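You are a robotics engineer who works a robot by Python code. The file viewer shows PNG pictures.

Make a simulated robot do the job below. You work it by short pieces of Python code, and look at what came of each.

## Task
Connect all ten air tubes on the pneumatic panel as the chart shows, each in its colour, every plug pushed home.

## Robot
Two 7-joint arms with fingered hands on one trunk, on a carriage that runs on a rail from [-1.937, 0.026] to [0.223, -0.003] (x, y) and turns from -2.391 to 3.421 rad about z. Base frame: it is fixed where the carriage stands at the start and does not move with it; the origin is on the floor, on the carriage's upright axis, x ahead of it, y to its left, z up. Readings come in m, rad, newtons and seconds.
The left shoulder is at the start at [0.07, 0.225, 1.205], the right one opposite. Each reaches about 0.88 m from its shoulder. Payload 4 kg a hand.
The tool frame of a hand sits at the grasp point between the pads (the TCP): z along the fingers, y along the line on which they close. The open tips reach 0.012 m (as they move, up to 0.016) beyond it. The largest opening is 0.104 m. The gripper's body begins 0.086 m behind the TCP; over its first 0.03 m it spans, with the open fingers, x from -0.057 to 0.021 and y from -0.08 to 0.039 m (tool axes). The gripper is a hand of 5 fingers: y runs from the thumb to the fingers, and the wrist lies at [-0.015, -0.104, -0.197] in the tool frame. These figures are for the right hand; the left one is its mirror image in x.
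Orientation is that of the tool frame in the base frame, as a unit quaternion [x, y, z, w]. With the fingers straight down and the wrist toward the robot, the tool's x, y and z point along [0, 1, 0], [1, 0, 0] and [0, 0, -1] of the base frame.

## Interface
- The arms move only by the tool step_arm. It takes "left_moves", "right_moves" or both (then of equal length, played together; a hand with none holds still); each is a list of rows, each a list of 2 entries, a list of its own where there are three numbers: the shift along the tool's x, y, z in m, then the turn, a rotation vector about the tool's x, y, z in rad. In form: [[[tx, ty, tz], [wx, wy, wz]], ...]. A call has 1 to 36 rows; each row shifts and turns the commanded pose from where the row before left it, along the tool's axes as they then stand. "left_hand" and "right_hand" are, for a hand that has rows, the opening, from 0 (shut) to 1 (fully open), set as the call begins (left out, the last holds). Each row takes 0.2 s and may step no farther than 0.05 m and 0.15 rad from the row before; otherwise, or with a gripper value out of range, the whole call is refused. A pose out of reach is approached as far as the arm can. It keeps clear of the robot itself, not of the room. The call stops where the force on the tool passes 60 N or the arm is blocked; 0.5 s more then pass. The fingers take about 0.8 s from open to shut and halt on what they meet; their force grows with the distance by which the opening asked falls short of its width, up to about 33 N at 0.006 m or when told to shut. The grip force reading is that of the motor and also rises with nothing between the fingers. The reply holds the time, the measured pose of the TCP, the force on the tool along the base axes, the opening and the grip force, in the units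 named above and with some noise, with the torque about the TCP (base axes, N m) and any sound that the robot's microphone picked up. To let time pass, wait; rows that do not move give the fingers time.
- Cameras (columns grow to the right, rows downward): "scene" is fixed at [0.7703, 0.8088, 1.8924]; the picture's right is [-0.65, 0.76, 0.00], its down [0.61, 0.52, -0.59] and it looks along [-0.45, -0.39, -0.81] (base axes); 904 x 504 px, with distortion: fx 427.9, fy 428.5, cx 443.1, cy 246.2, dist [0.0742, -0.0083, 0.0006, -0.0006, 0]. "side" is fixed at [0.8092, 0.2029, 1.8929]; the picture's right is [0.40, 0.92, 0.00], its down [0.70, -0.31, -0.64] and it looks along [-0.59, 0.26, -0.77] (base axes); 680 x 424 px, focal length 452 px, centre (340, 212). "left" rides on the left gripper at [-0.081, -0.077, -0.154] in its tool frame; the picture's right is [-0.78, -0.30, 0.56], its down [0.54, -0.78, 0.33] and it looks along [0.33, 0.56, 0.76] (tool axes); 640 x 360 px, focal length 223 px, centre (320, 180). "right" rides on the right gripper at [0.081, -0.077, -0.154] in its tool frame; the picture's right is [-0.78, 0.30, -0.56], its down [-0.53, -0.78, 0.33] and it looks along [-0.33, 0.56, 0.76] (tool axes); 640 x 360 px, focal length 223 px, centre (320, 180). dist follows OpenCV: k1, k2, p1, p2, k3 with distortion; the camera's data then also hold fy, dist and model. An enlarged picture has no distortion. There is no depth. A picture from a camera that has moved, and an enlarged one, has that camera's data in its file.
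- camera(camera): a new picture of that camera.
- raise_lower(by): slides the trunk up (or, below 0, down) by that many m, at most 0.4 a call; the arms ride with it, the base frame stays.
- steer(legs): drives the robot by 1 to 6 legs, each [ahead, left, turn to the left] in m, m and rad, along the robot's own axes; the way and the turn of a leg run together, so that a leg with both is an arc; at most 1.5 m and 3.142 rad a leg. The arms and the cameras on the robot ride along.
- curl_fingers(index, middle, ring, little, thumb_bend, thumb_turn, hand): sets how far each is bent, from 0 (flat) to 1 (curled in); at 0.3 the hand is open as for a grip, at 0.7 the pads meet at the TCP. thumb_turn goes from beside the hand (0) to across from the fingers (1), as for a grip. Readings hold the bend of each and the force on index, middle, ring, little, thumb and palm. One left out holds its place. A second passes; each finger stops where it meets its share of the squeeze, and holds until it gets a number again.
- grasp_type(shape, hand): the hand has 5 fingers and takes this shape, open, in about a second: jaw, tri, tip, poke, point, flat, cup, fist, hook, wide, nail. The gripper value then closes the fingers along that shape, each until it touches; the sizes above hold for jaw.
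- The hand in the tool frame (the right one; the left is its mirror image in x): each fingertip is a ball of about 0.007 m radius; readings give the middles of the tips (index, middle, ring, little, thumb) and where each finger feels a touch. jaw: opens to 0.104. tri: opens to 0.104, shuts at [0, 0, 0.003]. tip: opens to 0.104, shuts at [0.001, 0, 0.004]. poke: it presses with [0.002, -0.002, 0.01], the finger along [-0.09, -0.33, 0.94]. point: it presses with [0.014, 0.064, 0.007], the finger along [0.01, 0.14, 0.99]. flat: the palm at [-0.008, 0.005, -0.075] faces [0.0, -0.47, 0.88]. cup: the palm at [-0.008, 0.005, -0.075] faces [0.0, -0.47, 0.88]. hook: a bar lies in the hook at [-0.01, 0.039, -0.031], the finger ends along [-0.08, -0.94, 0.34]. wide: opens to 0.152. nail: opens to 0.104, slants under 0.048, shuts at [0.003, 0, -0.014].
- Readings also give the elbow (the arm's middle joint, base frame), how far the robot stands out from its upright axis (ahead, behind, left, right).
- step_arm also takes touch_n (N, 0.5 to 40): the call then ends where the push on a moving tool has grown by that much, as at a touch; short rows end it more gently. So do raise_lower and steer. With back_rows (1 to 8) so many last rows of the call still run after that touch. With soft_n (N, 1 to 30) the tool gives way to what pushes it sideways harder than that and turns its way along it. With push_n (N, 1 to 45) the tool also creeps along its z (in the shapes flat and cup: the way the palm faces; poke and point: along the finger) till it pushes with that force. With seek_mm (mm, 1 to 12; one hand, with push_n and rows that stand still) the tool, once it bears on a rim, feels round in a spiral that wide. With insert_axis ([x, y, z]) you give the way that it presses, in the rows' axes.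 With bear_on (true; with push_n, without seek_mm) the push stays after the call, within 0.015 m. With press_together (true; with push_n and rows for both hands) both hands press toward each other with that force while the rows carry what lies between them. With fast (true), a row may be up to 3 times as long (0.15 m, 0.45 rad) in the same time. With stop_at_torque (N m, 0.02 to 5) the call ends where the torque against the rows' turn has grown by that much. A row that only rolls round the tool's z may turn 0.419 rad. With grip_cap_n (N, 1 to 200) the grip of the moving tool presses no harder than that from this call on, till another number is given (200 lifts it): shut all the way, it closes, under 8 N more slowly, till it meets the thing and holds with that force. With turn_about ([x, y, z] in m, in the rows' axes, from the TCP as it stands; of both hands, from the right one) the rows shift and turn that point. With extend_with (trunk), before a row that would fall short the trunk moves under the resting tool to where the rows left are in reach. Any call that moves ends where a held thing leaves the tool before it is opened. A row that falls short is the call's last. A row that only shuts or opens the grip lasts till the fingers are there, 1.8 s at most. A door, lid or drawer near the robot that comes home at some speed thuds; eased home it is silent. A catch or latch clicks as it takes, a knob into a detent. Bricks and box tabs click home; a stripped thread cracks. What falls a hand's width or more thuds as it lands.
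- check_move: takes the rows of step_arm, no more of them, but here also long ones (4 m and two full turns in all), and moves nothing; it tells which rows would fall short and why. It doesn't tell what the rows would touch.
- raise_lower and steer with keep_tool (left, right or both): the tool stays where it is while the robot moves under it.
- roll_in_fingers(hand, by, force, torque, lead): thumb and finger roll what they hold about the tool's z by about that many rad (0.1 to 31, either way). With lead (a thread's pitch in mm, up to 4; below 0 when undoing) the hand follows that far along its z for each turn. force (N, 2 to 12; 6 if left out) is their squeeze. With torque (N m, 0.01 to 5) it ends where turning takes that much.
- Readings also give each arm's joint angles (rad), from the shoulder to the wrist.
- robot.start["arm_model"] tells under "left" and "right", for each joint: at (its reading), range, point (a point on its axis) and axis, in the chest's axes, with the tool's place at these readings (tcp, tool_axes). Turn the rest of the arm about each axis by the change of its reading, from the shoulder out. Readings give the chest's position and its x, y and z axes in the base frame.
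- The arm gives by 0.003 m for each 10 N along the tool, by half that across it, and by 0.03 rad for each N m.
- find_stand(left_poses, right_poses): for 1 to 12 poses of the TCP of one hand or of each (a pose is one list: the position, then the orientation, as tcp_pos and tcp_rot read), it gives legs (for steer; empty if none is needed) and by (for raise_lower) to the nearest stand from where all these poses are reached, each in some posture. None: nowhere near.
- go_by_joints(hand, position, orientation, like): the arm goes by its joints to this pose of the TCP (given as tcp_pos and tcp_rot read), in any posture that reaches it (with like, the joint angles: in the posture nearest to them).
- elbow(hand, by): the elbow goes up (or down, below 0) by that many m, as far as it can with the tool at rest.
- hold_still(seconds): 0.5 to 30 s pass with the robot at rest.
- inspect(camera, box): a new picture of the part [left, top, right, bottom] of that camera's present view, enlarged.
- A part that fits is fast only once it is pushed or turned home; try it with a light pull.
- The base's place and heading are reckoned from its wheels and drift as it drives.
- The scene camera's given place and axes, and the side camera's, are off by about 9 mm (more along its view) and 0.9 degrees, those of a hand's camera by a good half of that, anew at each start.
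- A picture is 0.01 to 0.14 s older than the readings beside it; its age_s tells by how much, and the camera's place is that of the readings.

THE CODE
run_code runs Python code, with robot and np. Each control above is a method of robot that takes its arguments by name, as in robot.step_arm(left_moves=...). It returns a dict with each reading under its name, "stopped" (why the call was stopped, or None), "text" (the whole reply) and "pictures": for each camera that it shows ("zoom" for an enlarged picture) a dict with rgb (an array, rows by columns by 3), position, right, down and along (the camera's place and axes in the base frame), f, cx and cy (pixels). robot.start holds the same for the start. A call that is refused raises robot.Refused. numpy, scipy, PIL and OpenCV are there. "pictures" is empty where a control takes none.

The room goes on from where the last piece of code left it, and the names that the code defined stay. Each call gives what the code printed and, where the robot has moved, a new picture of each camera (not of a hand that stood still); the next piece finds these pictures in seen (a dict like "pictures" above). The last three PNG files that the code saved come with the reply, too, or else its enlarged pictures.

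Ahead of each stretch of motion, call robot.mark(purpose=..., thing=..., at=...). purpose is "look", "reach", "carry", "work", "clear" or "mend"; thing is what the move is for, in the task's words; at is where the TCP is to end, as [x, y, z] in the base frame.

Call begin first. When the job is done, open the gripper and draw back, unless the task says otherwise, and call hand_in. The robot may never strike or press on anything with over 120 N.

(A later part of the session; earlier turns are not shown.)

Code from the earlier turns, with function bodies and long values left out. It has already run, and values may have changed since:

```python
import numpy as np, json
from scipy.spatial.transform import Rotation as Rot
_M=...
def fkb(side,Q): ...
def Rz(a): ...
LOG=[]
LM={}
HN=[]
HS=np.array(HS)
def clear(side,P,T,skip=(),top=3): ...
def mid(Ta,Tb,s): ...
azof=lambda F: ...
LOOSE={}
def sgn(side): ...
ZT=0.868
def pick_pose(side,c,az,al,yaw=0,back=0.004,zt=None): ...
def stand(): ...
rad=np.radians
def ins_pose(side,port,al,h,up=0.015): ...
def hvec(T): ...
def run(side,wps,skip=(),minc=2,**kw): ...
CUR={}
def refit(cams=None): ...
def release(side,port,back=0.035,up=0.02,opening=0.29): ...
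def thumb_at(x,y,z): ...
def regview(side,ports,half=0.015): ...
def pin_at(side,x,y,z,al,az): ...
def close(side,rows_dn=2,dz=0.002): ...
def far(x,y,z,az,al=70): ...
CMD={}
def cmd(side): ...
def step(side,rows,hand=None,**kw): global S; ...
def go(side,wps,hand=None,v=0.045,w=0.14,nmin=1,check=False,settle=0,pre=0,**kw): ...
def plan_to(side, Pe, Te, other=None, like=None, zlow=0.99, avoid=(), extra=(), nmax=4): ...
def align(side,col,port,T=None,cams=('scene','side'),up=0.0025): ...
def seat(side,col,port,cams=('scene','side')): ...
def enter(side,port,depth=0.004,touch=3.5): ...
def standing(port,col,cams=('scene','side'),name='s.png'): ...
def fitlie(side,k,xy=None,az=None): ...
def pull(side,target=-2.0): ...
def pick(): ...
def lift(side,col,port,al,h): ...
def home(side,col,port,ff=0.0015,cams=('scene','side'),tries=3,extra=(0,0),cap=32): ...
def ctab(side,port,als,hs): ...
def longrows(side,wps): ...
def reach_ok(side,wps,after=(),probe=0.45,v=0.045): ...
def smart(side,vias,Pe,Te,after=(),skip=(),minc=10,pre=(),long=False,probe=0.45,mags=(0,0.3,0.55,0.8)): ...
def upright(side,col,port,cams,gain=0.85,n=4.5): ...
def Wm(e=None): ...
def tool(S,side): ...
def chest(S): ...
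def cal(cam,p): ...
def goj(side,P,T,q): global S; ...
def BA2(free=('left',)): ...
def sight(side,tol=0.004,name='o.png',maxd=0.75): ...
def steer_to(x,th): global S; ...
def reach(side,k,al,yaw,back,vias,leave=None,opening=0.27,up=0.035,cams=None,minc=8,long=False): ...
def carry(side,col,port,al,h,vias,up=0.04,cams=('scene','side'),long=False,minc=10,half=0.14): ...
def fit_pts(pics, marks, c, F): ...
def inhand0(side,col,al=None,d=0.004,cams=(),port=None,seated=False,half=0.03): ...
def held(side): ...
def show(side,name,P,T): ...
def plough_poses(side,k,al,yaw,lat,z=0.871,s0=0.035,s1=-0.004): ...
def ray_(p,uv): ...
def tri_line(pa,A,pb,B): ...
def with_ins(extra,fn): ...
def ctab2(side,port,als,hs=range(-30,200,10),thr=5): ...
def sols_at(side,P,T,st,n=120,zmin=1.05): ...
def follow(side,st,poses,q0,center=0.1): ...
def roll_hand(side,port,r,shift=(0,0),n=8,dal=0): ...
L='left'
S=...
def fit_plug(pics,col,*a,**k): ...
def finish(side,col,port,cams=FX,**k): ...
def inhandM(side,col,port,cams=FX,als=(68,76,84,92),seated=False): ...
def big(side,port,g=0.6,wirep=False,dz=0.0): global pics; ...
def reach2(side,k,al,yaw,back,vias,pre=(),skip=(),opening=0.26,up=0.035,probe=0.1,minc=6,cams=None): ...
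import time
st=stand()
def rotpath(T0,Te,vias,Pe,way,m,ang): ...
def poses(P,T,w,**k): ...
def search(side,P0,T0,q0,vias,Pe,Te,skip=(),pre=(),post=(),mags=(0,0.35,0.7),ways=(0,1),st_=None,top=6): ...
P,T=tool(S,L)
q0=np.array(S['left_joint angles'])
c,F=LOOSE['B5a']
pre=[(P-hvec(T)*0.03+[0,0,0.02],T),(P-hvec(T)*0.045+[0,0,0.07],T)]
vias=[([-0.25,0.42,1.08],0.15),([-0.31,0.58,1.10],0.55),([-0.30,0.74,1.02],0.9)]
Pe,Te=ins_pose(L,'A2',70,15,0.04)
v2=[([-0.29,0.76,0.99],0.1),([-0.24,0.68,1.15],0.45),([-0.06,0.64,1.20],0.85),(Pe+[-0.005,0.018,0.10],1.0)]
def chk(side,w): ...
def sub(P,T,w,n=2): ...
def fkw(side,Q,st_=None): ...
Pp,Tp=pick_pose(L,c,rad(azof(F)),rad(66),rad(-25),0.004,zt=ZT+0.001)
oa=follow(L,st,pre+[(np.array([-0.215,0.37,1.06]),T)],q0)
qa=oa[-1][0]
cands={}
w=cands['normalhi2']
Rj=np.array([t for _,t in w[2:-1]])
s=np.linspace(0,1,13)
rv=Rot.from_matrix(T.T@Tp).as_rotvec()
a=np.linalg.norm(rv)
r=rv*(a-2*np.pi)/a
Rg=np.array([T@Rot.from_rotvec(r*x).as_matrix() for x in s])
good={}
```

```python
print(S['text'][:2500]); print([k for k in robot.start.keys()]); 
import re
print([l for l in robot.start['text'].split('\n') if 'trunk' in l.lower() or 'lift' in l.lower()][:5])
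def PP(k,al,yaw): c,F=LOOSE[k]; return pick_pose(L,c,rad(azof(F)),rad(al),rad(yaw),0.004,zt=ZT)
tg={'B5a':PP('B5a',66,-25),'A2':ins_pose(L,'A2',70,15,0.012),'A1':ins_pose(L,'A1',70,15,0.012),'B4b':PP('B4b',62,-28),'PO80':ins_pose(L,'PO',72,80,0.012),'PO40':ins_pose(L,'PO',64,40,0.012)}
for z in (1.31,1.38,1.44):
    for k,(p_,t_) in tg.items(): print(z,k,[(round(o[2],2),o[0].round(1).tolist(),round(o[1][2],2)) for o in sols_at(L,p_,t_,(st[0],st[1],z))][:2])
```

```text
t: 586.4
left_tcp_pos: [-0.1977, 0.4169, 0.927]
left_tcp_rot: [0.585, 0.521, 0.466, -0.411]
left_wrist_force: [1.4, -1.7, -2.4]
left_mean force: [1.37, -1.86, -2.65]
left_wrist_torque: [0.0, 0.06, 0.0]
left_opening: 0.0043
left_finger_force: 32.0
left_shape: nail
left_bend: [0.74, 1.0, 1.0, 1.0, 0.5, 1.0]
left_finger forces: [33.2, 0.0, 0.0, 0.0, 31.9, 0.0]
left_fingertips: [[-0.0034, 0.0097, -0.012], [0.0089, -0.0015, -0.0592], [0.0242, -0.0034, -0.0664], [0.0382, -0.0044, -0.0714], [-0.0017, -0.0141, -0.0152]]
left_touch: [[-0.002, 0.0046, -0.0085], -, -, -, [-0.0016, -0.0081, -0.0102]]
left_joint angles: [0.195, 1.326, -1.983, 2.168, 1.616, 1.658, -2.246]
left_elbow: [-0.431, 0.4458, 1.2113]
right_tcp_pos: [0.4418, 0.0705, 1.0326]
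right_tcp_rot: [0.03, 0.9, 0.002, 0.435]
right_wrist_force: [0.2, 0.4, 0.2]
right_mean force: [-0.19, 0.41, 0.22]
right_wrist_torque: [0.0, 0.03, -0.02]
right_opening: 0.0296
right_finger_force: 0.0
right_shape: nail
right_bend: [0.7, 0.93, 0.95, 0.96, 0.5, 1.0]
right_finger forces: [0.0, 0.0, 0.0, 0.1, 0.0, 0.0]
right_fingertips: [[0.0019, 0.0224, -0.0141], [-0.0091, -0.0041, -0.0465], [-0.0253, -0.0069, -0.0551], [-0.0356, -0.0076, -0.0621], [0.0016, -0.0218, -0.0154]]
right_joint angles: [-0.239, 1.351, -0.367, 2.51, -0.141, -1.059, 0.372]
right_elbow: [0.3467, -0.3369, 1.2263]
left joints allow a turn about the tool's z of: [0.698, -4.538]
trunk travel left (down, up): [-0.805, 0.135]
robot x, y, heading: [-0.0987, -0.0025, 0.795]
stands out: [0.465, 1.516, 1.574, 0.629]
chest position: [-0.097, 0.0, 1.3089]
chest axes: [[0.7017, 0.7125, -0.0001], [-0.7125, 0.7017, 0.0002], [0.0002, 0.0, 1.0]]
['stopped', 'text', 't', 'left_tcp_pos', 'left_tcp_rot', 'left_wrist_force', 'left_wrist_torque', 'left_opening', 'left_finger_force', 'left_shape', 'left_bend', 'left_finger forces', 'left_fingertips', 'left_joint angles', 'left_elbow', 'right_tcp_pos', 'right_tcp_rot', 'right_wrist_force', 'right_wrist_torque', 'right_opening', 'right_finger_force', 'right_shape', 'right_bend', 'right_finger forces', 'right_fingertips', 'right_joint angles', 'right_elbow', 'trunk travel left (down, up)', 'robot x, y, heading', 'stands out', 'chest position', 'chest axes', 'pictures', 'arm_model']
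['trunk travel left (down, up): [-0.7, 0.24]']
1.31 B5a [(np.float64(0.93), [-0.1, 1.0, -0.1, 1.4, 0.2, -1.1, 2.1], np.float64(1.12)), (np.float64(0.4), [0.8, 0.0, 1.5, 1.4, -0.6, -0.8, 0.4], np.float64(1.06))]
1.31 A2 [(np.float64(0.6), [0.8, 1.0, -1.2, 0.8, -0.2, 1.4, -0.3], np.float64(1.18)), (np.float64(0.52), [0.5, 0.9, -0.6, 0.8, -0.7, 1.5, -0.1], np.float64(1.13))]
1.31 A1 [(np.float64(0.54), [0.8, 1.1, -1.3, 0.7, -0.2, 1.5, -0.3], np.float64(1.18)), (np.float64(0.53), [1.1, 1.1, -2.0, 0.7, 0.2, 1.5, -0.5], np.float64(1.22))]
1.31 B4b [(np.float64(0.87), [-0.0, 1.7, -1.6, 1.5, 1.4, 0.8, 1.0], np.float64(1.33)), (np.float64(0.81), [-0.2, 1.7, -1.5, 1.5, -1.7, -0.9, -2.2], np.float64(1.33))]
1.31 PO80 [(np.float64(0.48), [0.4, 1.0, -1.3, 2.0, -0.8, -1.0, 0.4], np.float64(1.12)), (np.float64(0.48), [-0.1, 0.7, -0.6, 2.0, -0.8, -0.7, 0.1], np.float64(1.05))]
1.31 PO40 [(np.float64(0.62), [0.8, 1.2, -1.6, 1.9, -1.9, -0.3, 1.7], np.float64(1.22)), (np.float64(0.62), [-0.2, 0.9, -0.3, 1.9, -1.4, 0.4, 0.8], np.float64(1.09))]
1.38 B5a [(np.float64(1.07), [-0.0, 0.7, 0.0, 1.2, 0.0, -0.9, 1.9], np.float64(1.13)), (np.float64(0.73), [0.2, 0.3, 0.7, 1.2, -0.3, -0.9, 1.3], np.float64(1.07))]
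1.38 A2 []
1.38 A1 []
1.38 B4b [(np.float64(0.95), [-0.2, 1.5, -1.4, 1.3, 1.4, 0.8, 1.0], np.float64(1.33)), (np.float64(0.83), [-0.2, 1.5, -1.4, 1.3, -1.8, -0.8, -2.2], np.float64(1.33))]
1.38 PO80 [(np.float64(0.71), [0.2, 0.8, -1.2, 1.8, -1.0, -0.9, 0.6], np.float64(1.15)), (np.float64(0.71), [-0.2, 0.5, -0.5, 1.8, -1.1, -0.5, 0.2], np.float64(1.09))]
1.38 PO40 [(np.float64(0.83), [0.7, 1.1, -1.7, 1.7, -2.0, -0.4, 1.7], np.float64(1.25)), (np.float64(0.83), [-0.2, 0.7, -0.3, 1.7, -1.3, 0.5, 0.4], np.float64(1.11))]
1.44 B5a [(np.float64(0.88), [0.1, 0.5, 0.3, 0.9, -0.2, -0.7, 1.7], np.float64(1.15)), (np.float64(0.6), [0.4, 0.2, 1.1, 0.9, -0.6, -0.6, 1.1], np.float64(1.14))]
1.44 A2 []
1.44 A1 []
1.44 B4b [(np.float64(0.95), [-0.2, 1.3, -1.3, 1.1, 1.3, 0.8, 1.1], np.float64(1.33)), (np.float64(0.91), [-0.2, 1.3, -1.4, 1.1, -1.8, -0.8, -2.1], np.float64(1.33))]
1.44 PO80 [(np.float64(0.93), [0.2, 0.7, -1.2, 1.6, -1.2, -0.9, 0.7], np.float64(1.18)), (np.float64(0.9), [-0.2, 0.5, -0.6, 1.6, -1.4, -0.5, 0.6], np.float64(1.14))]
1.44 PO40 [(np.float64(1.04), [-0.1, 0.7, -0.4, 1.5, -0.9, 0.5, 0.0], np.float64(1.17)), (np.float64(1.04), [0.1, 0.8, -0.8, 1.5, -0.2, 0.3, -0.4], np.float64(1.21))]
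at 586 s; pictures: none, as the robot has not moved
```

```python
t0=time.time()
w1=good[0.75,1]; base=w1[:2]+w1[2:-1][1::2]+[w1[-1],(Pp-[0,0,0.003],Tp),(Pp+[0,0,0.024],Tp)]
print(len(base),chk(L,base),chk(L,base+[(Pp+[0.05,0.08,0.024],Tp)]))
Pl=Pp+[0,0,0.024]
VS={'a':[([-0.28,0.78,0.98],0.1),([-0.22,0.75,1.10],0.5),([-0.08,0.72,1.12],0.88),(Pe+[-0.004,0.015,0.07],1.0)],
    'b':[([-0.29,0.78,0.97],0.12),([-0.27,0.76,1.06],0.55),([-0.12,0.72,1.10],0.92),(Pe+[-0.004,0.015,0.07],1.0)],
    'c':[([-0.28,0.78,0.98],0.08),([-0.16,0.74,1.10],0.35),([-0.04,0.70,1.12],0.8),(Pe+[-0.004,0.015,0.07],1.0)]}
for nm,v in VS.items():
    for way,m,ang in ((1,0,0),(1,0.35,120),(1,0.35,180),(1,0.7,180),(1,0.35,240),(1,0.7,240),(1,0.35,0)):
        w2,_=rotpath(Tp,Te,v,Pe,way,m,rad(ang)); ps=poses(Pl,Tp,w2)
        print(nm,way,m,ang,len(ps),min(clear(L,p_,t_,('A2',),1)[0] for p_,t_ in ps),chk(L,base+sub(Pl,Tp,w2,2)+[ins_pose(L,'A2',70,15,0.012)])[0][:100])
print(time.time()-t0)
```

```text
11 ('every row is in reach', 11) ('every row is in reach', 12)
a 1 0 0 29 (14, 'idx', 'B2*') left hand would fall short: row 24, 25, 26, 27 (row 24: joint 1 at its end (1 is at the shoulder); s
a 1 0.35 120 29 (14, 'idx', 'B2*') every row is in reach
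a 1 0.35 180 29 (14, 'idx', 'B2*') every row is in reach
a 1 0.7 180 30 (14, 'idx', 'B2*') left hand would fall short: row 19, 20 (row 19: joint 7 at its end (1 is at the shoulder); short by 
a 1 0.35 240 29 (14, 'idx', 'B2*') left hand would fall short: row 17, 18, 19, 20, 21, 22, 23, 24, 25 (row 17: joint 3, 7 at its end (1
a 1 0.7 240 30 (14, 'idx', 'B2*') left hand would fall short: row 15, 16, 17, 18, 19, 20, 21, 22, 23, 24, 25, 26, 27 (row 15: joint 3,
a 1 0.35 0 29 (14, 'idx', 'B2*') left hand would fall short: row 24, 25, 26, 27 (row 24: joint 1 at its end (1 is at the shoulder); s
b 1 0 0 32 (14, 'idx', 'B2*') left hand would fall short: row 18, 19, 20, 21, 26, 27, 28 (row 18: joint 3, 7 at its end (1 is at t
b 1 0.35 120 33 (14, 'idx', 'B2*') every row is in reach
b 1 0.35 180 33 (14, 'idx', 'B2*') left hand would fall short: row 16, 17, 18, 19, 20, 21, 22 (row 16: joint 7 at its end (1 is at the 
b 1 0.7 180 34 (-1, 'wrist', 'table') left hand would fall short: row 18, 19, 20, 21, 22, 23, 24, 25, 26 (row 18: joint 7 at its end (1 is
b 1 0.35 240 33 (14, 'idx', 'B2*') left hand would fall short: row 16, 17, 18, 19, 20, 21, 22, 23, 24, 25, 26, 27 (row 16: joint 3, 7 a
b 1 0.7 240 34 (14, 'idx', 'B2*') left hand would fall short: row 13, 14, 15, 16, 17, 18, 19, 20, 21, 22, 23, 24, 25, 26, 27, 28, 29 (
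b 1 0.35 0 32 (14, 'idx', 'B2*') left hand would fall short: row 26, 27, 28 (row 26: joint 1 at its end (1 is at the shoulder); short
c 1 0 0 29 (14, 'idx', 'B2*') left hand would fall short: row 23 (row 23: joint 7 at its end (1 is at the shoulder); short by 0.02
c 1 0.35 120 29 (14, 'idx', 'B2*') every row is in reach
c 1 0.35 180 29 (14, 'idx', 'B2*') every row is in reach
c 1 0.7 180 30 (2, 'wrist', 'CO*') every row is in reach
c 1 0.35 240 29 (14, 'idx', 'B2*') left hand would fall short: row 24, 25, 26, 27 (row 24: joint 1 at its end (1 is at the shoulder); s
c 1 0.7 240 30 (14, 'idx', 'B2*') left hand would fall short: row 16, 17, 18, 19, 20, 21, 22, 23, 24, 25 (row 16: joint 3, 7 at its en
c 1 0.35 0 30 (14, 'idx', 'B2*') left hand would fall short: row 25, 26, 27 (row 25: joint 1 at its end (1 is at the shoulder); short
28.499120235443115
at 586 s; pictures: scene, side
```

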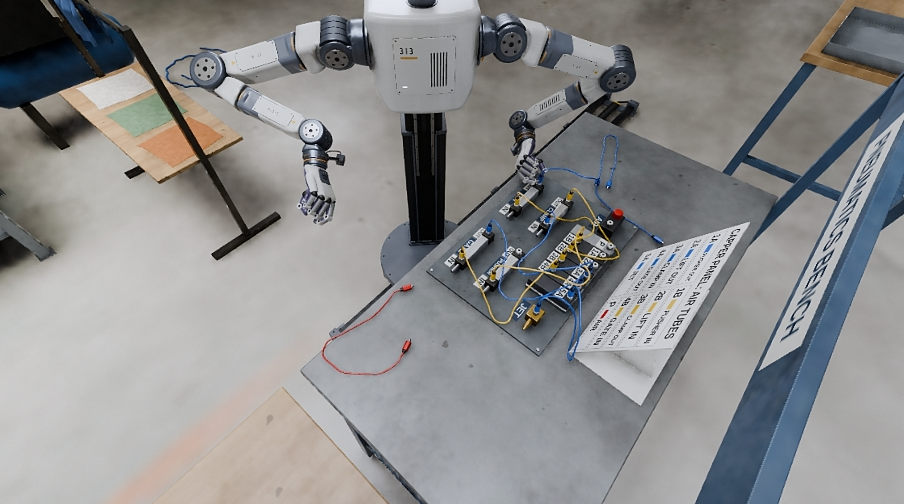

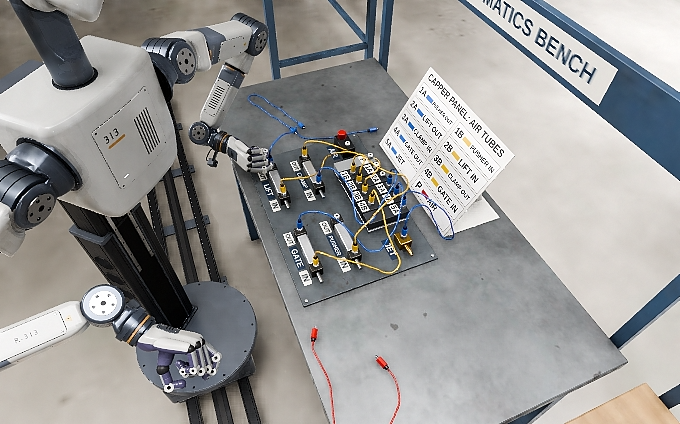

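```python
def wind(ps,A,sag=0.6):
    out=[];a0=None;ang=[]
    for p_,t_ in ps:
        d=A-p_; d=d/np.linalg.norm(d)+[0,0,-sag]; d=t_.T@d/np.linalg.norm(d); ang.append(np.arctan2(d[1],d[0])); out.append(np.degrees(np.arcsin(d[2])))
    return ' '.join('%d/%d'%(a,e) for a,e in list(zip(np.degrees(np.unwrap(ang)),out))[::2])
A=LM['LO']+[0,0,0.06]
for nm,way,m,ang in (('a',1,0.35,120),('c',1,0.35,120),('c',1,0.35,180),('a',0,0,0),('a',0,0.35,0)):
    w2,_=rotpath(Tp,Te,VS[nm],Pe,way,m,rad(ang)); ps=poses(Pl,Tp,w2); print(nm,way,m,ang,wind(ps,A))
```

```text
a 1 0.35 120 -45/4 -59/5 -70/0 -81/-8 -92/-15 -103/-23 -116/-30 -132/-33 -147/-33 -162/-31 -175/-27 -188/-23 -201/-20 -216/-20 -220/-26
c 1 0.35 120 -45/4 -57/6 -66/1 -73/-4 -81/-11 -90/-20 -102/-26 -116/-32 -132/-35 -149/-37 -166/-35 -183/-29 -200/-24 -216/-19 -220/-26
c 1 0.35 180 -45/3 -56/2 -65/-3 -72/-10 -80/-18 -90/-26 -104/-30 -119/-33 -134/-33 -150/-31 -166/-27 -181/-23 -199/-20 -216/-19 -220/-26
a 0 0 0 -38/7 -25/20 -8/30 11/36 33/38 54/37 74/32 92/24 109/15 124/5 137/-7 143/-20 139/-26
a 0 0.35 0 -38/8 -24/23 -6/29 13/31 32/29 50/24 66/17 83/13 100/7 116/0 132/-5 142/-16 140/-24
at 586 s; pictures: none, as the robot has not moved
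```

```python
for z in (1.36,1.40):
    print(z,[(round(o[2],2),o[0].round(1).tolist(),round(o[1][2],2)) for o in sols_at(L,Pp,Tp,(st[0],st[1],z)) if o[0][5]>0][:3])
P,T=tool(S,L)
pre=[(P-hvec(T)*0.018+[0,0,0.012],T),(P-hvec(T)*0.035+[0,0,0.035],T)]
robot.mark(purpose='clear',thing='plug in port LIFT OUT',at=(pre[-1][0]+[0,0,0.09]).round(3).tolist())
ok=run(L,pre,skip=('LO*',),hand=0.255,pre=2,v=0.022)
if ok:
    S=robot.raise_lower(by=0.09); LOG.append(S); CMD.clear(); print(S['stopped'],tool(S,L)[0],stand(),S['left_joint angles'])
    standing('LO','B')
```

```text
1.36 [(np.float64(0.22), [1.0, 1.2, -1.9, 1.3, -2.6, 0.8, -0.3], np.float64(1.28)), (np.float64(0.18), [0.4, 0.1, 1.1, 1.3, 2.7, 0.8, -2.2], np.float64(1.05)), (np.float64(0.15), [1.2, 0.2, 2.2, 1.3, 2.7, 0.4, 2.6], np.float64(1.22))]
1.4 [(np.float64(0.22), [0.4, 0.1, 1.1, 1.1, 2.6, 0.7, -2.2], np.float64(1.09)), (np.float64(0.17), [0.7, 1.1, -1.7, 1.1, -2.7, 0.7, -0.4], np.float64(1.28)), (np.float64(0.12), [1.1, 0.2, 2.2, 1.1, 2.7, 0.3, 2.7], np.float64(1.23))]
23:thumb/cylL 35:thumb/cylL 50:thumb/cylL 57:thumb/cylL
go 6 rows; stopped None err mm [-2.3  0.5  1.1] deg [0. 0. 0.] F [-0.5, 0.7, 0.4] open 0.0269 q [ 0.12  1.34 -2.02  2.28  1.52  1.73 -2.36] []
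None [-0.2037  0.3834  1.0536] (-0.0983, 0.795, 1.3991) [0.138, 1.337, -2.035, 2.279, 1.522, 1.735, -2.356]
LO centre [ 0.1  0.8 12.4] [ 0.01 -0.04 -1.  ] {'n': 155, 'good': 142, 'cres': 0.2}
at 590 s; pictures: scene, right, left, side, s.png
```

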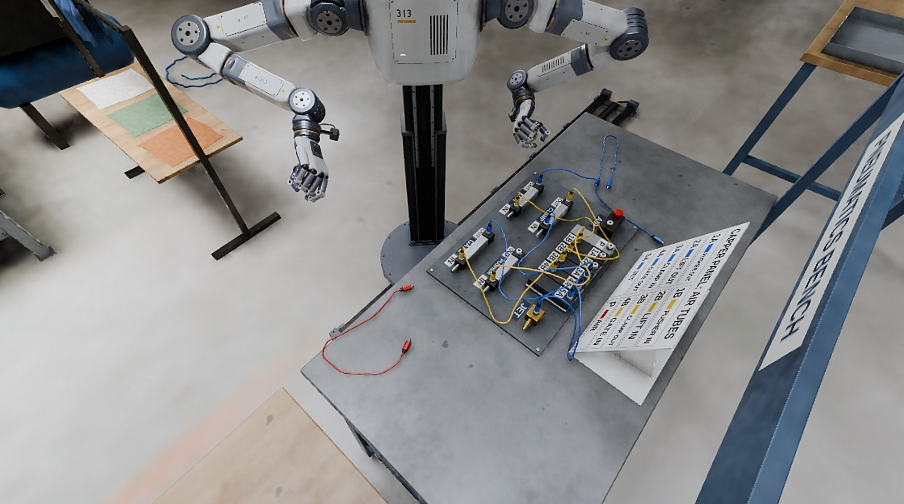

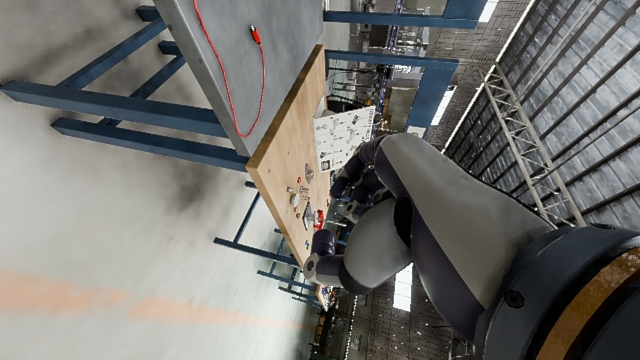

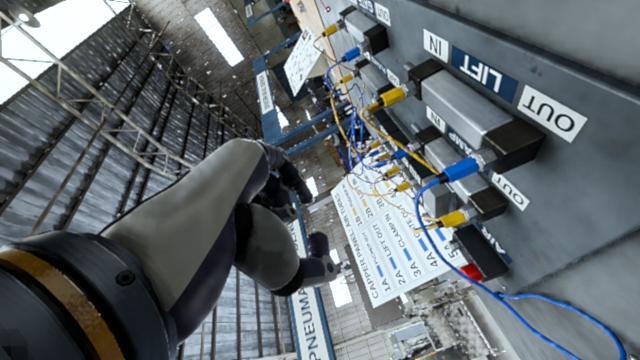

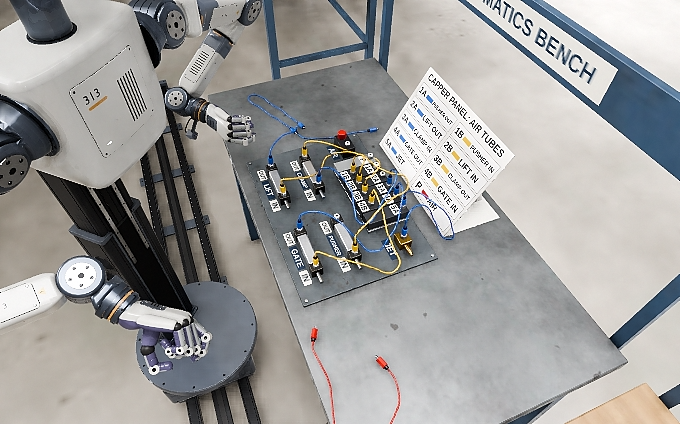

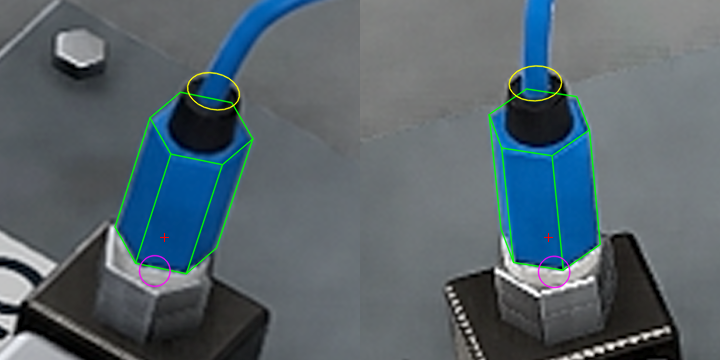

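```python
t0=time.time(); st=stand(); P,T=cmd(L); q0=np.array(S['left_joint angles'])
Peh=Pe+[-0.004,0.015,0.13]
vc=[([-0.28,0.78,0.98],0.1),([-0.22,0.75,1.10],0.5),([-0.09,0.72,1.12],0.88)]
vias=[([-0.24,0.47,1.07],0.25),([-0.29,0.61,1.06],0.6),([-0.29,0.74,1.0],0.92)]
found=[]
for yaw in (-22,-14):
    Pp,Tp=pick_pose(L,c,rad(azof(F)),rad(66),rad(yaw),0.004,zt=ZT+0.001); Pl=Pp+[0,0,0.024]
    w2,_=rotpath(Tp,Te,vc,Peh,0,0.35,0)
    for m,ang in ((0,0),(0.35,120),(0.35,60),(0.35,180),(0.7,120),(0.7,60),(0.7,180)):
        w1,_=rotpath(T,Tp,vias,Pp+[0,0,0.04],1,m,rad(ang)); ps=poses(P,T,w1)
        r=chk(L,sub(P,T,w1,2)+[(Pp-[0,0,0.003],Tp),(Pl,Tp)]+sub(Pl,Tp,w2,2))
        o=follow(L,st,ps+[(Pp,Tp)],q0)
        print(yaw,m,ang,len(ps),min(clear(L,p_,t_,(),1)[0] for p_,t_ in ps),r[1],r[0][:110],o[-1][0].round(1),round(min(x[2] for x in o),2))
        if r[0].startswith('every'): found.append((yaw,m,ang))
print(time.time()-t0)
```

```text
-22 0 0 29 (30, 'thumb', 'chart') 28 left hand would fall short: row 14, 15, 16, 17, 18, 19, 20, 21, 27, 28 (row 14: joint 1 at its end (1 is at th [-1.1  2.2 -0.1  1.5  0.5 -0.6 -2.7] 0.03
-22 0.35 120 29 (30, 'thumb', 'chart') 28 left hand would fall short: row 14, 15, 16, 17, 18, 19, 20, 21, 22, 27, 28 (row 14: joint 1, 7 at its end (1 i [ 0.7  1.1 -1.6  1.1 -2.7  0.8 -0.4] 0.2
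-22 0.35 60 29 (30, 'thumb', 'chart') 28 left hand would fall short: row 14, 15, 16, 17, 18, 19, 20, 21, 27, 28 (row 14: joint 1, 7 at its end (1 is at [ 0.7  1.1 -1.6  1.1 -2.7  0.8 -0.4] 0.19
-22 0.35 180 29 (30, 'thumb', 'chart') 28 left hand would fall short: row 14, 15, 16, 17, 18, 19, 20, 21, 22, 27, 28 (row 14: joint 1 at its end (1 is a [ 0.7  1.1 -1.6  1.1 -2.7  0.8 -0.4] 0.2
-22 0.7 120 30 (30, 'thumb', 'chart') 28 left hand would fall short: row 14, 15, 16, 17, 18, 27, 28 (row 14: joint 1 at its end (1 is at the shoulder); [ 0.7  1.1 -1.7  1.1 -2.7  0.8 -0.4] 0.2
-22 0.7 60 30 (30, 'thumb', 'chart') 28 left hand would fall short: row 14, 15, 16, 17, 18, 19, 20, 21, 27, 28 (row 14: joint 1, 7 at its end (1 is at [ 0.7  1.1 -1.6  1.1 -2.7  0.8 -0.4] 0.19
-22 0.7 180 30 (30, 'thumb', 'chart') 28 left hand would fall short: row 14, 15, 16, 17, 18, 27, 28 (row 14: joint 1 at its end (1 is at the shoulder); [ 0.7  1.1 -1.7  1.1 -2.7  0.8 -0.4] 0.2
-14 0 0 28 (25, 'thumb', 'chart') 26 left hand would fall short: row 13, 14, 15, 16, 17, 18, 19, 20, 21, 22, 23, 24, 25, 26 (row 13: joint 1, 7 at  [-1.1  2.3 -0.   1.4  0.7 -0.6 -2.7] 0.03
-14 0.35 120 28 (25, 'thumb', 'chart') 26 left hand would fall short: row 12 (row 12: joint 2 at its end (1 is at the shoulder); short by 0.027 m and 0. [ 0.8  1.1 -1.7  1.1 -2.5  0.9 -0.3] 0.23
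-14 0.35 60 28 (25, 'thumb', 'chart') 26 left hand would fall short: row 13, 14, 15, 16, 17, 18, 19, 20, 21, 22, 23, 24, 25, 26 (row 13: joint 1, 7 at  [ 0.8  1.1 -1.7  1.1 -2.6  0.9 -0.3] 0.23
-14 0.35 180 28 (25, 'thumb', 'chart') 26 left hand would fall short: row 13, 14, 15, 16, 17, 25, 26 (row 13: joint 1 at its end (1 is at the shoulder); [ 0.8  1.1 -1.7  1.1 -2.5  0.9 -0.3] 0.21
-14 0.7 120 30 (25, 'thumb', 'chart') 27 left hand would fall short: row 14, 15, 16, 17, 18, 26, 27 (row 14: joint 1 at its end (1 is at the shoulder); [ 0.8  1.1 -1.7  1.1 -2.5  0.9 -0.3] 0.24
-14 0.7 60 30 (25, 'thumb', 'chart') 27 left hand would fall short: row 14, 15, 16, 17, 18, 19, 20, 21, 22, 23, 24, 25, 26, 27 (row 14: joint 1, 7 at  [ 0.8  1.1 -1.7  1.1 -2.6  0.9 -0.3] 0.25
-14 0.7 180 30 (25, 'thumb', 'chart') 27 left hand would fall short: row 14, 15, 16, 17, 18, 26, 27 (row 14: joint 1 at its end (1 is at the shoulder); [-1.1  2.2 -0.   1.5 -2.4  0.6  0.4] 0.03
30.797871589660645
at 590 s; pictures: scene, side
```

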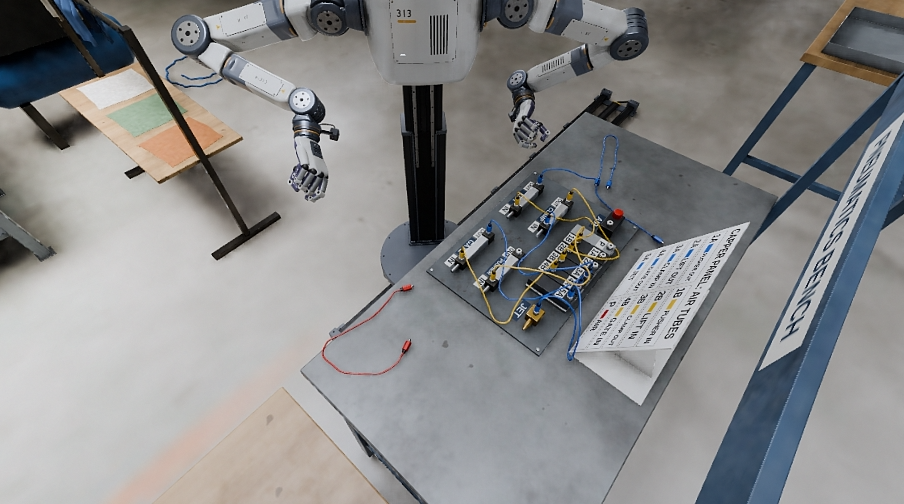

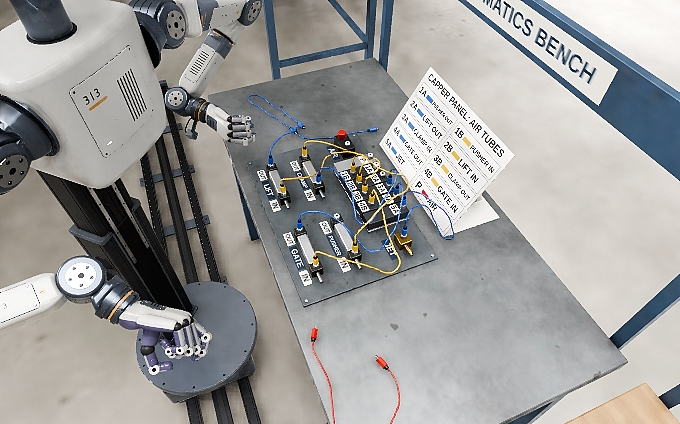

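```python
from scipy.optimize import least_squares
def jplan(side,qa,qb,zmin,j2max=1.3,n=10,st_=None,extra=None,wz=30):
    m=_M[side]; s=np.linspace(0,1,n+1); Q0=qa+(qb-qa)*s[:,None]
    def res(x):
        Q=np.vstack([qa,x.reshape(-1,7),qb]); p,R,pts=fkw(side,Q,st_); r=[np.diff(Q,axis=0).ravel()*0.6,np.diff(p,axis=0).ravel()*8,(Rot.from_matrix(R[:-1]).inv()*Rot.from_matrix(R[1:])).as_rotvec().ravel()*1.2]
        r.append((zmin(p)-p[:,2]).clip(0)*wz); r.append((Q[:,1]-j2max).clip(0)*4); r.append((0.25-np.minimum(Q-m['rg'][:,0],m['rg'][:,1]-Q)).clip(0).ravel()*4)
        if extra: r.append(extra(Q,p,R,pts))
        return np.concatenate(r)
    x=least_squares(res,Q0[1:-1].ravel(),max_nfev=40).x; Q=np.vstack([qa,x.reshape(-1,7),qb]); p,R,pts=fkw(side,Q,st_); return Q,p,R
Pp,Tp=pick_pose(L,c,rad(azof(F)),rad(66),rad(-18),0.004,zt=ZT+0.001); Pl=Pp+[0,0,0.024]; w2,_=rotpath(Tp,Te,vc,Peh,0,0.35,0)
qb=follow(L,st,[(Pp+[-0.012,-0.01,0.10],Tp)],np.array([0.8,1.1,-1.7,1.1,-2.6,0.9,-0.3]))[0][0]
for j2 in (1.3,1.1,0.9):
    Q,p,R=jplan(L,q0,qb,lambda p:np.interp(p[:,1],[0.66,0.78],[1.04,0.95]),j2max=j2)
    w1=list(zip(p,R))[1:]+[(Pp+[0,0,0.04],Tp)]; ps=poses(P,T,w1)
    print(np.c_[Q,p].round(2)); print(len(ps),min(clear(L,p_,t_,(),1)[0] for p_,t_ in ps),chk(L,w1+[(Pp-[0,0,0.003],Tp),(Pl,Tp)]+sub(Pl,Tp,w2,2))); cands[j2]=w1
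```

```text
[[ 0.14  1.34 -2.04  2.28  1.52  1.74 -2.36 -0.2   0.38  1.05]
 [ 0.29  1.32 -2.08  1.93  1.29  1.76 -2.23 -0.2   0.43  1.04]
 [ 0.44  1.32 -2.08  1.6   1.04  1.76 -2.06 -0.19  0.48  1.04]
 [ 0.56  1.32 -2.03  1.26  0.76  1.76 -1.87 -0.19  0.54  1.04]
 [ 0.69  1.32 -1.92  0.98  0.4   1.74 -1.69 -0.2   0.59  1.04]
 [ 0.83  1.31 -1.78  0.82 -0.06  1.68 -1.54 -0.2   0.63  1.04]
 [ 0.97  1.31 -1.64  0.8  -0.57  1.57 -1.42 -0.21  0.68  1.03]
 [ 1.02  1.31 -1.53  0.92 -1.06  1.42 -1.28 -0.22  0.71  1.  ]
 [ 1.02  1.31 -1.48  1.1  -1.53  1.28 -1.07 -0.24  0.74  0.98]
 [ 0.95  1.32 -1.48  1.3  -2.03  1.16 -0.8  -0.25  0.77  0.96]
 [ 0.82  1.38 -1.54  1.46 -2.58  1.   -0.45 -0.28  0.78  0.95]]
32 (27, 'cam', 'table') ('every row is in reach', 24)
[[ 0.14  1.34 -2.04  2.28  1.52  1.74 -2.36 -0.2   0.38  1.05]
 [ 0.45  1.17 -2.19  1.94  1.35  1.79 -2.37 -0.14  0.42  1.04]
 [ 0.7   1.15 -2.32  1.61  1.13  1.78 -2.22 -0.12  0.47  1.04]
 [ 0.86  1.14 -2.32  1.26  0.85  1.77 -1.99 -0.11  0.53  1.04]
 [ 1.01  1.13 -2.32  0.95  0.51  1.76 -1.77 -0.12  0.59  1.04]
 [ 1.14  1.12 -2.2   0.73  0.06  1.74 -1.6  -0.13  0.64  1.04]
 [ 1.23  1.11 -2.04  0.67 -0.45  1.65 -1.46 -0.15  0.68  1.02]
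 [ 1.26  1.1  -1.88  0.75 -0.98  1.52 -1.31 -0.17  0.71  1.  ]
 [ 1.22  1.11 -1.73  0.9  -1.48  1.4  -1.11 -0.2   0.75  0.97]
 [ 1.09  1.15 -1.63  1.11 -1.99  1.3  -0.85 -0.23  0.78  0.95]
 [ 0.82  1.38 -1.54  1.46 -2.58  1.   -0.45 -0.28  0.78  0.95]]
34 (-13, 'cam', 'BUTTON') ('every row is in reach', 24)
[[ 0.14  1.34 -2.04  2.28  1.52  1.74 -2.36 -0.2   0.38  1.05]
 [ 0.48  1.02 -2.18  1.93  1.38  1.81 -2.49 -0.09  0.4   1.04]
 [ 0.75  0.96 -2.32  1.59  1.17  1.78 -2.32 -0.04  0.45  1.04]
 [ 0.9   0.95 -2.32  1.22  0.87  1.77 -2.05 -0.03  0.51  1.04]
 [ 1.06  0.94 -2.32  0.91  0.51  1.77 -1.8  -0.03  0.56  1.04]
 [ 1.22  0.93 -2.32  0.7   0.09  1.77 -1.61 -0.05  0.61  1.04]
 [ 1.33  0.91 -2.21  0.6  -0.41  1.76 -1.47 -0.08  0.66  1.04]
 [ 1.35  0.9  -2.06  0.62 -0.92  1.64 -1.34 -0.12  0.7   1.01]
 [ 1.3   0.91 -1.91  0.73 -1.42  1.53 -1.16 -0.16  0.74  0.98]
 [ 1.18  0.97 -1.76  0.92 -1.94  1.42 -0.9  -0.2   0.78  0.95]
 [ 0.82  1.38 -1.54  1.46 -2.58  1.   -0.45 -0.28  0.78  0.95]]
36 (-40, 'wrist', 'CO*') ('every row is in reach', 24)
at 590 s; pictures: scene, side
```

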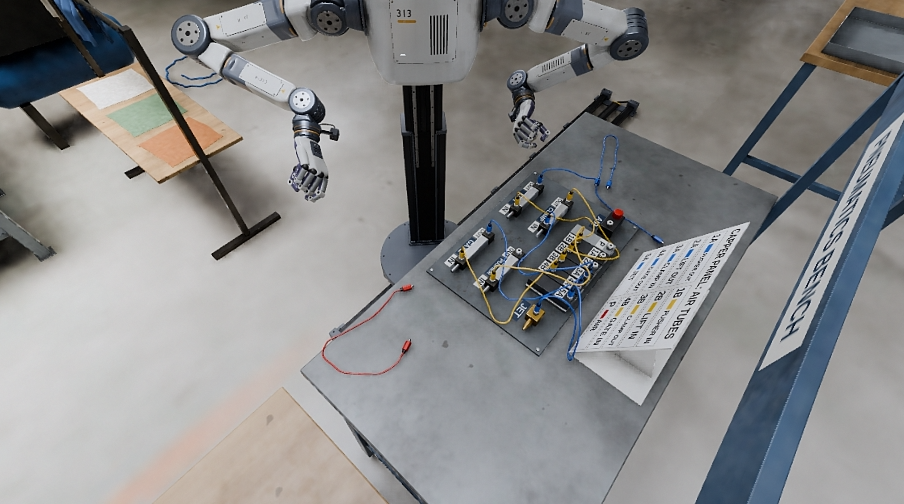

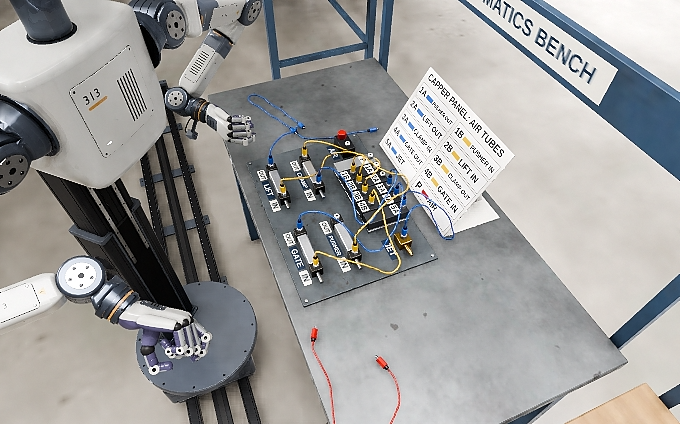

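```python
def handz(side,zfun,w=25):
    H=HS[:,:3]*sgn(side); idx=np.array([i for i,n in enumerate(HN) if n in('cam','wrist','palm')])[::2]
    def f(Q,p,R,pts):
        X=p[:,None]+np.einsum('nij,kj->nki',R,H[idx]); return ((zfun(X)-(X[...,2]-HS[idx,3])).clip(0).max(1))[1:-1]*w
    return f
Q,p,R=jplan(L,q0,qb,lambda p:np.interp(p[:,1],[0.66,0.78],[1.06,0.96]),j2max=1.33,extra=handz(L,lambda X:np.interp(X[...,0],[-0.45,-0.3],[0.95,1.0])))
w1=list(zip(p,R))[1:-1]+[(Pp+[-0.008,-0.006,0.085],Tp),(Pp+[0,0,0.04],Tp)]; ps=poses(P,T,w1)
print(np.c_[Q,p].round(2)); print(len(ps),[clear(L,p_,t_,(),1)[0] for p_,t_ in ps[::2]],chk(L,w1+[(Pp-[0,0,0.003],Tp),(Pl,Tp)]+sub(Pl,Tp,w2,2)))
print(go(L,w1,check=True))
```

```text
[[ 0.14  1.34 -2.04  2.28  1.52  1.74 -2.36 -0.2   0.38  1.05]
 [ 0.51  1.36 -2.24  2.31  1.53  1.68 -2.65 -0.16  0.42  1.09]
 [ 0.82  1.4  -2.32  2.21  1.48  1.51 -2.78 -0.11  0.47  1.12]
 [ 1.03  1.42 -2.32  1.86  1.18  1.32 -2.74 -0.09  0.54  1.11]
 [ 1.14  1.36 -2.32  1.44  0.78  1.3  -2.42 -0.09  0.6   1.08]
 [ 1.2   1.35 -2.2   1.17  0.31  1.25 -2.09 -0.11  0.65  1.06]
 [ 1.23  1.34 -2.02  1.04 -0.23  1.18 -1.81 -0.14  0.69  1.04]
 [ 1.23  1.34 -1.84  1.06 -0.81  1.1  -1.53 -0.16  0.72  1.01]
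 [ 1.16  1.34 -1.69  1.18 -1.4   1.05 -1.22 -0.2   0.75  0.99]
 [ 1.03  1.35 -1.59  1.33 -1.98  1.02 -0.86 -0.23  0.77  0.97]
 [ 0.82  1.38 -1.54  1.46 -2.58  1.   -0.45 -0.28  0.78  0.95]]
32 [(111, 'thumb', 'LO*'), (127, 'cam', 'LO*'), (71, 'cam', 'LO*'), (63, 'cam', 'LO*'), (60, 'cam', 'CO*'), (78, 'cam', 'BUTTON'), (70, 'idx', 'B1*'), (67, 'idx', 'B1*'), (75, 'palm', 'BUTTON'), (64, 'idx', 'BUTTON'), (57, 'cam', 'chart'), (57, 'cam', 'chart'), (57, 'idx', 'chart'), (54, 'idx', 'chart'), (55, 'thumb', 'chart'), (40, 'thumb', 'chart')] ('every row is in reach', 24)
(['every row is in reach'], 32)
at 590 s; pictures: scene, side
```

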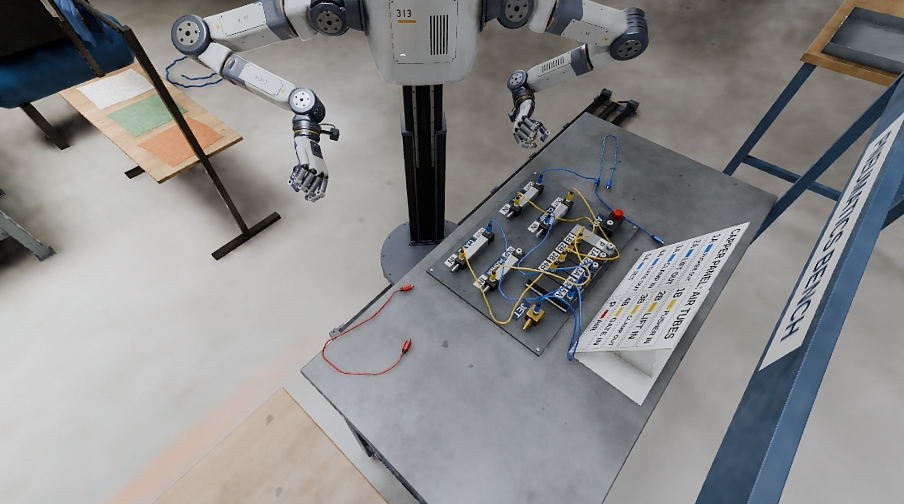

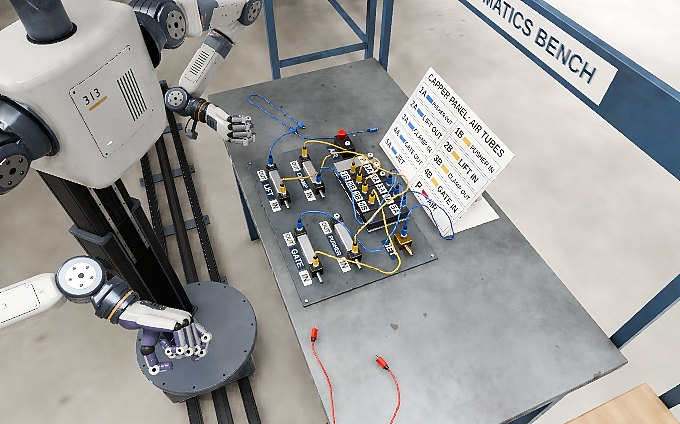

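```python
s=np.linspace(0,1,11)[1:-1]; done=False
for dx in (0.06,0.04,0.02):
    p2=p[1:-1]+np.outer(np.sin(np.pi*s)**0.7,[-dx,0.0,0.015])
    w1=list(zip(p2,R[1:-1]))+[(Pp+[-0.008,-0.006,0.085],Tp),(Pp+[0,0,0.04],Tp)]; ps=poses(P,T,w1)
    r=chk(L,w1+[(Pp-[0,0,0.003],Tp),(Pl,Tp)]+sub(Pl,Tp,w2,2)); r2=go(L,w1,check=True); cl=min(clear(L,p_,t_,(),1)[0] for p_,t_ in ps); print(dx,r,r2,cl)
    if r[0].startswith('every') and r2[0][0].startswith('every') and cl[0]>20:
        robot.mark(purpose='reach',thing='blue air tube plug',at=Pp.round(3).tolist())
        go(L,w1,hand=0.255,settle=1); CUR.clear(); CUR.update(side=L,k='B5a',al=66,yaw=-18,back=0.004); done=True
        if not S['stopped']: refit((L,))
        break
```

```text
0.06 ('every row is in reach', 24) (['every row is in reach'], 32) (27, 'thumb', 'chart')
go 33 rows; stopped None err mm [0.4 1.  1.6] deg [ 0.2  0.2 -0.2] F [-0.6, -0.1, 0.2] open 0.0269 q [ 0.95  1.2  -1.85  1.24 -2.58  0.88 -0.31] []
B5a [-0.2686  0.7944  0.8698] moved [-2.3  0.7  1.2] az 84 el -5 {'n': 57, 'good': 54, 'cres': None}
at 597 s; pictures: scene, left, side, p.png
```

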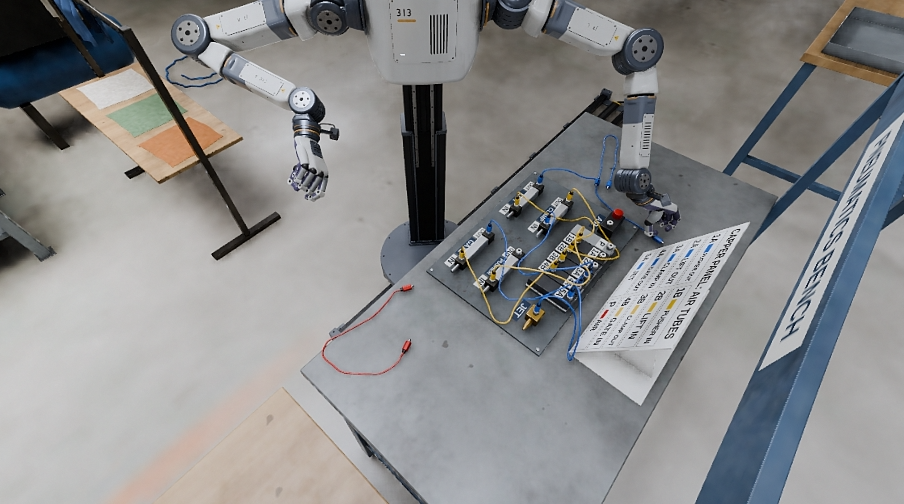

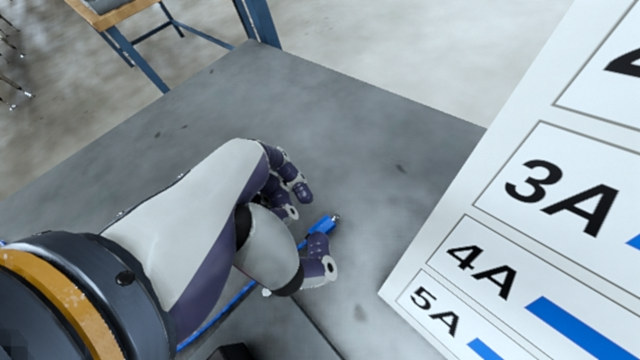

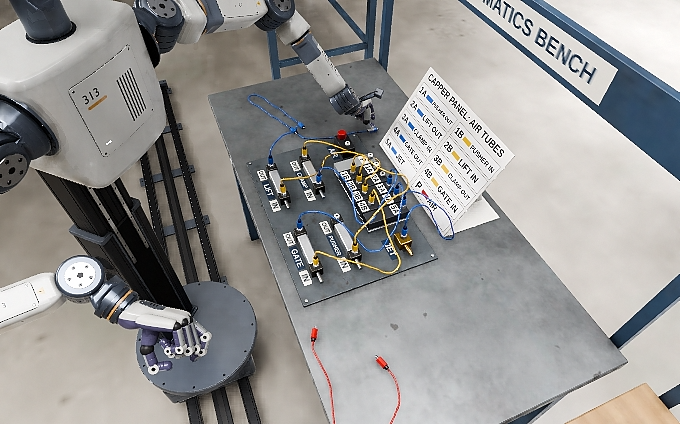

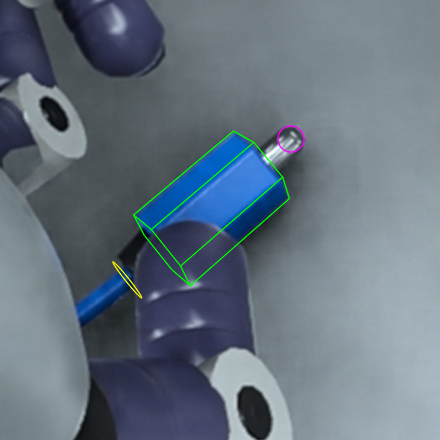

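```python
CUR['yaw']=-23; c,F=LOOSE['B5a']; Pp,Tp=pick_pose(L,c,rad(azof(F)),rad(66),rad(-23),0.004)
print(clear(L,Pp,Tp,skip=('table',),top=4))
ok=pick(); print(ok)
if ok:
    ok=lift(L,'B','A2',70,15); print(ok)
    if ok: inhand0(L,'B',al=70,cams=('scene','side'))
```

```text
[(12, 'lit', 'plate'), (15, 'wrist', 'BUTTON'), (15, 'thumb', 'chart'), (19, 'palm', 'BUTTON')]
go 5 rows; stopped None err mm [ 0.4 -0.3  1.4] deg [ 0.2  0.2 -0.2] F [0.5, 0.2, 0.8] open 0.0269 q [ 0.88  1.11 -1.85  1.1  -2.58  0.81 -0.27] []
P [-0.2683  0.7944  0.8548] tips [-0.2878  0.801   0.8687 -0.2517  0.7797  0.8689] touch [[-0.2847, 0.7983, 0.8612], None, None, None, [-0.2504, 0.7785, 0.8608]]
[0.5, -0.6, 4.5]
{'opening': 0.0097, 'finger_force': 5.1, 'finger forces': [8.3, 0.0, 0.1, 0.0, 6.2, 0.1], 'bend': [0.74, 0.99, 1.0, 1.0, 0.5, 1.0], 'touch': [[-0.002, 0.0095, -0.0121], None, None, None, [-0.002, -0.0086, -0.0146]], 'wrist_force': [0.3, 0.2, 2.7], 'wrist_torque': [-0.01, 0.05, 0.01]} tips [-0.0026, 0.0109, -0.0145] [-0.0031, -0.0138, -0.0155] stopped None
P [-0.2684  0.7946  0.8544] tips [-0.2797  0.7967  0.8688 -0.2579  0.7849  0.8698] touch [[-0.2782, 0.7964, 0.8663], None, None, None, [-0.2628, 0.7869, 0.8685]]
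True
{'opening': 0.009, 'finger_force': 5.3, 'finger forces': [5.5, 0.0, 0.0, 0.1, 5.5, 0.1], 'bend': [0.74, 1.0, 1.0, 1.0, 0.5, 1.0], 'touch': [[-0.0042, 0.0054, -0.0139], None, None, None, [-0.0017, -0.008, -0.0165]], 'wrist_force': [0.1, -0.2, 0.1], 'wrist_torque': [0.0, 0.02, 0.03]} tips [-0.0041, 0.011, -0.0124] [-0.0029, -0.0125, -0.0154] stopped None
True
alpha 77 a_y -0.13 ahead 1.8 mm ct [-0.0048 -0.0004 -0.0112] axis [0.58 0.79 0.19] {'n': 140, 'good': 60, 'cres': None}
at 603 s; pictures: scene, left, side, p.png
```

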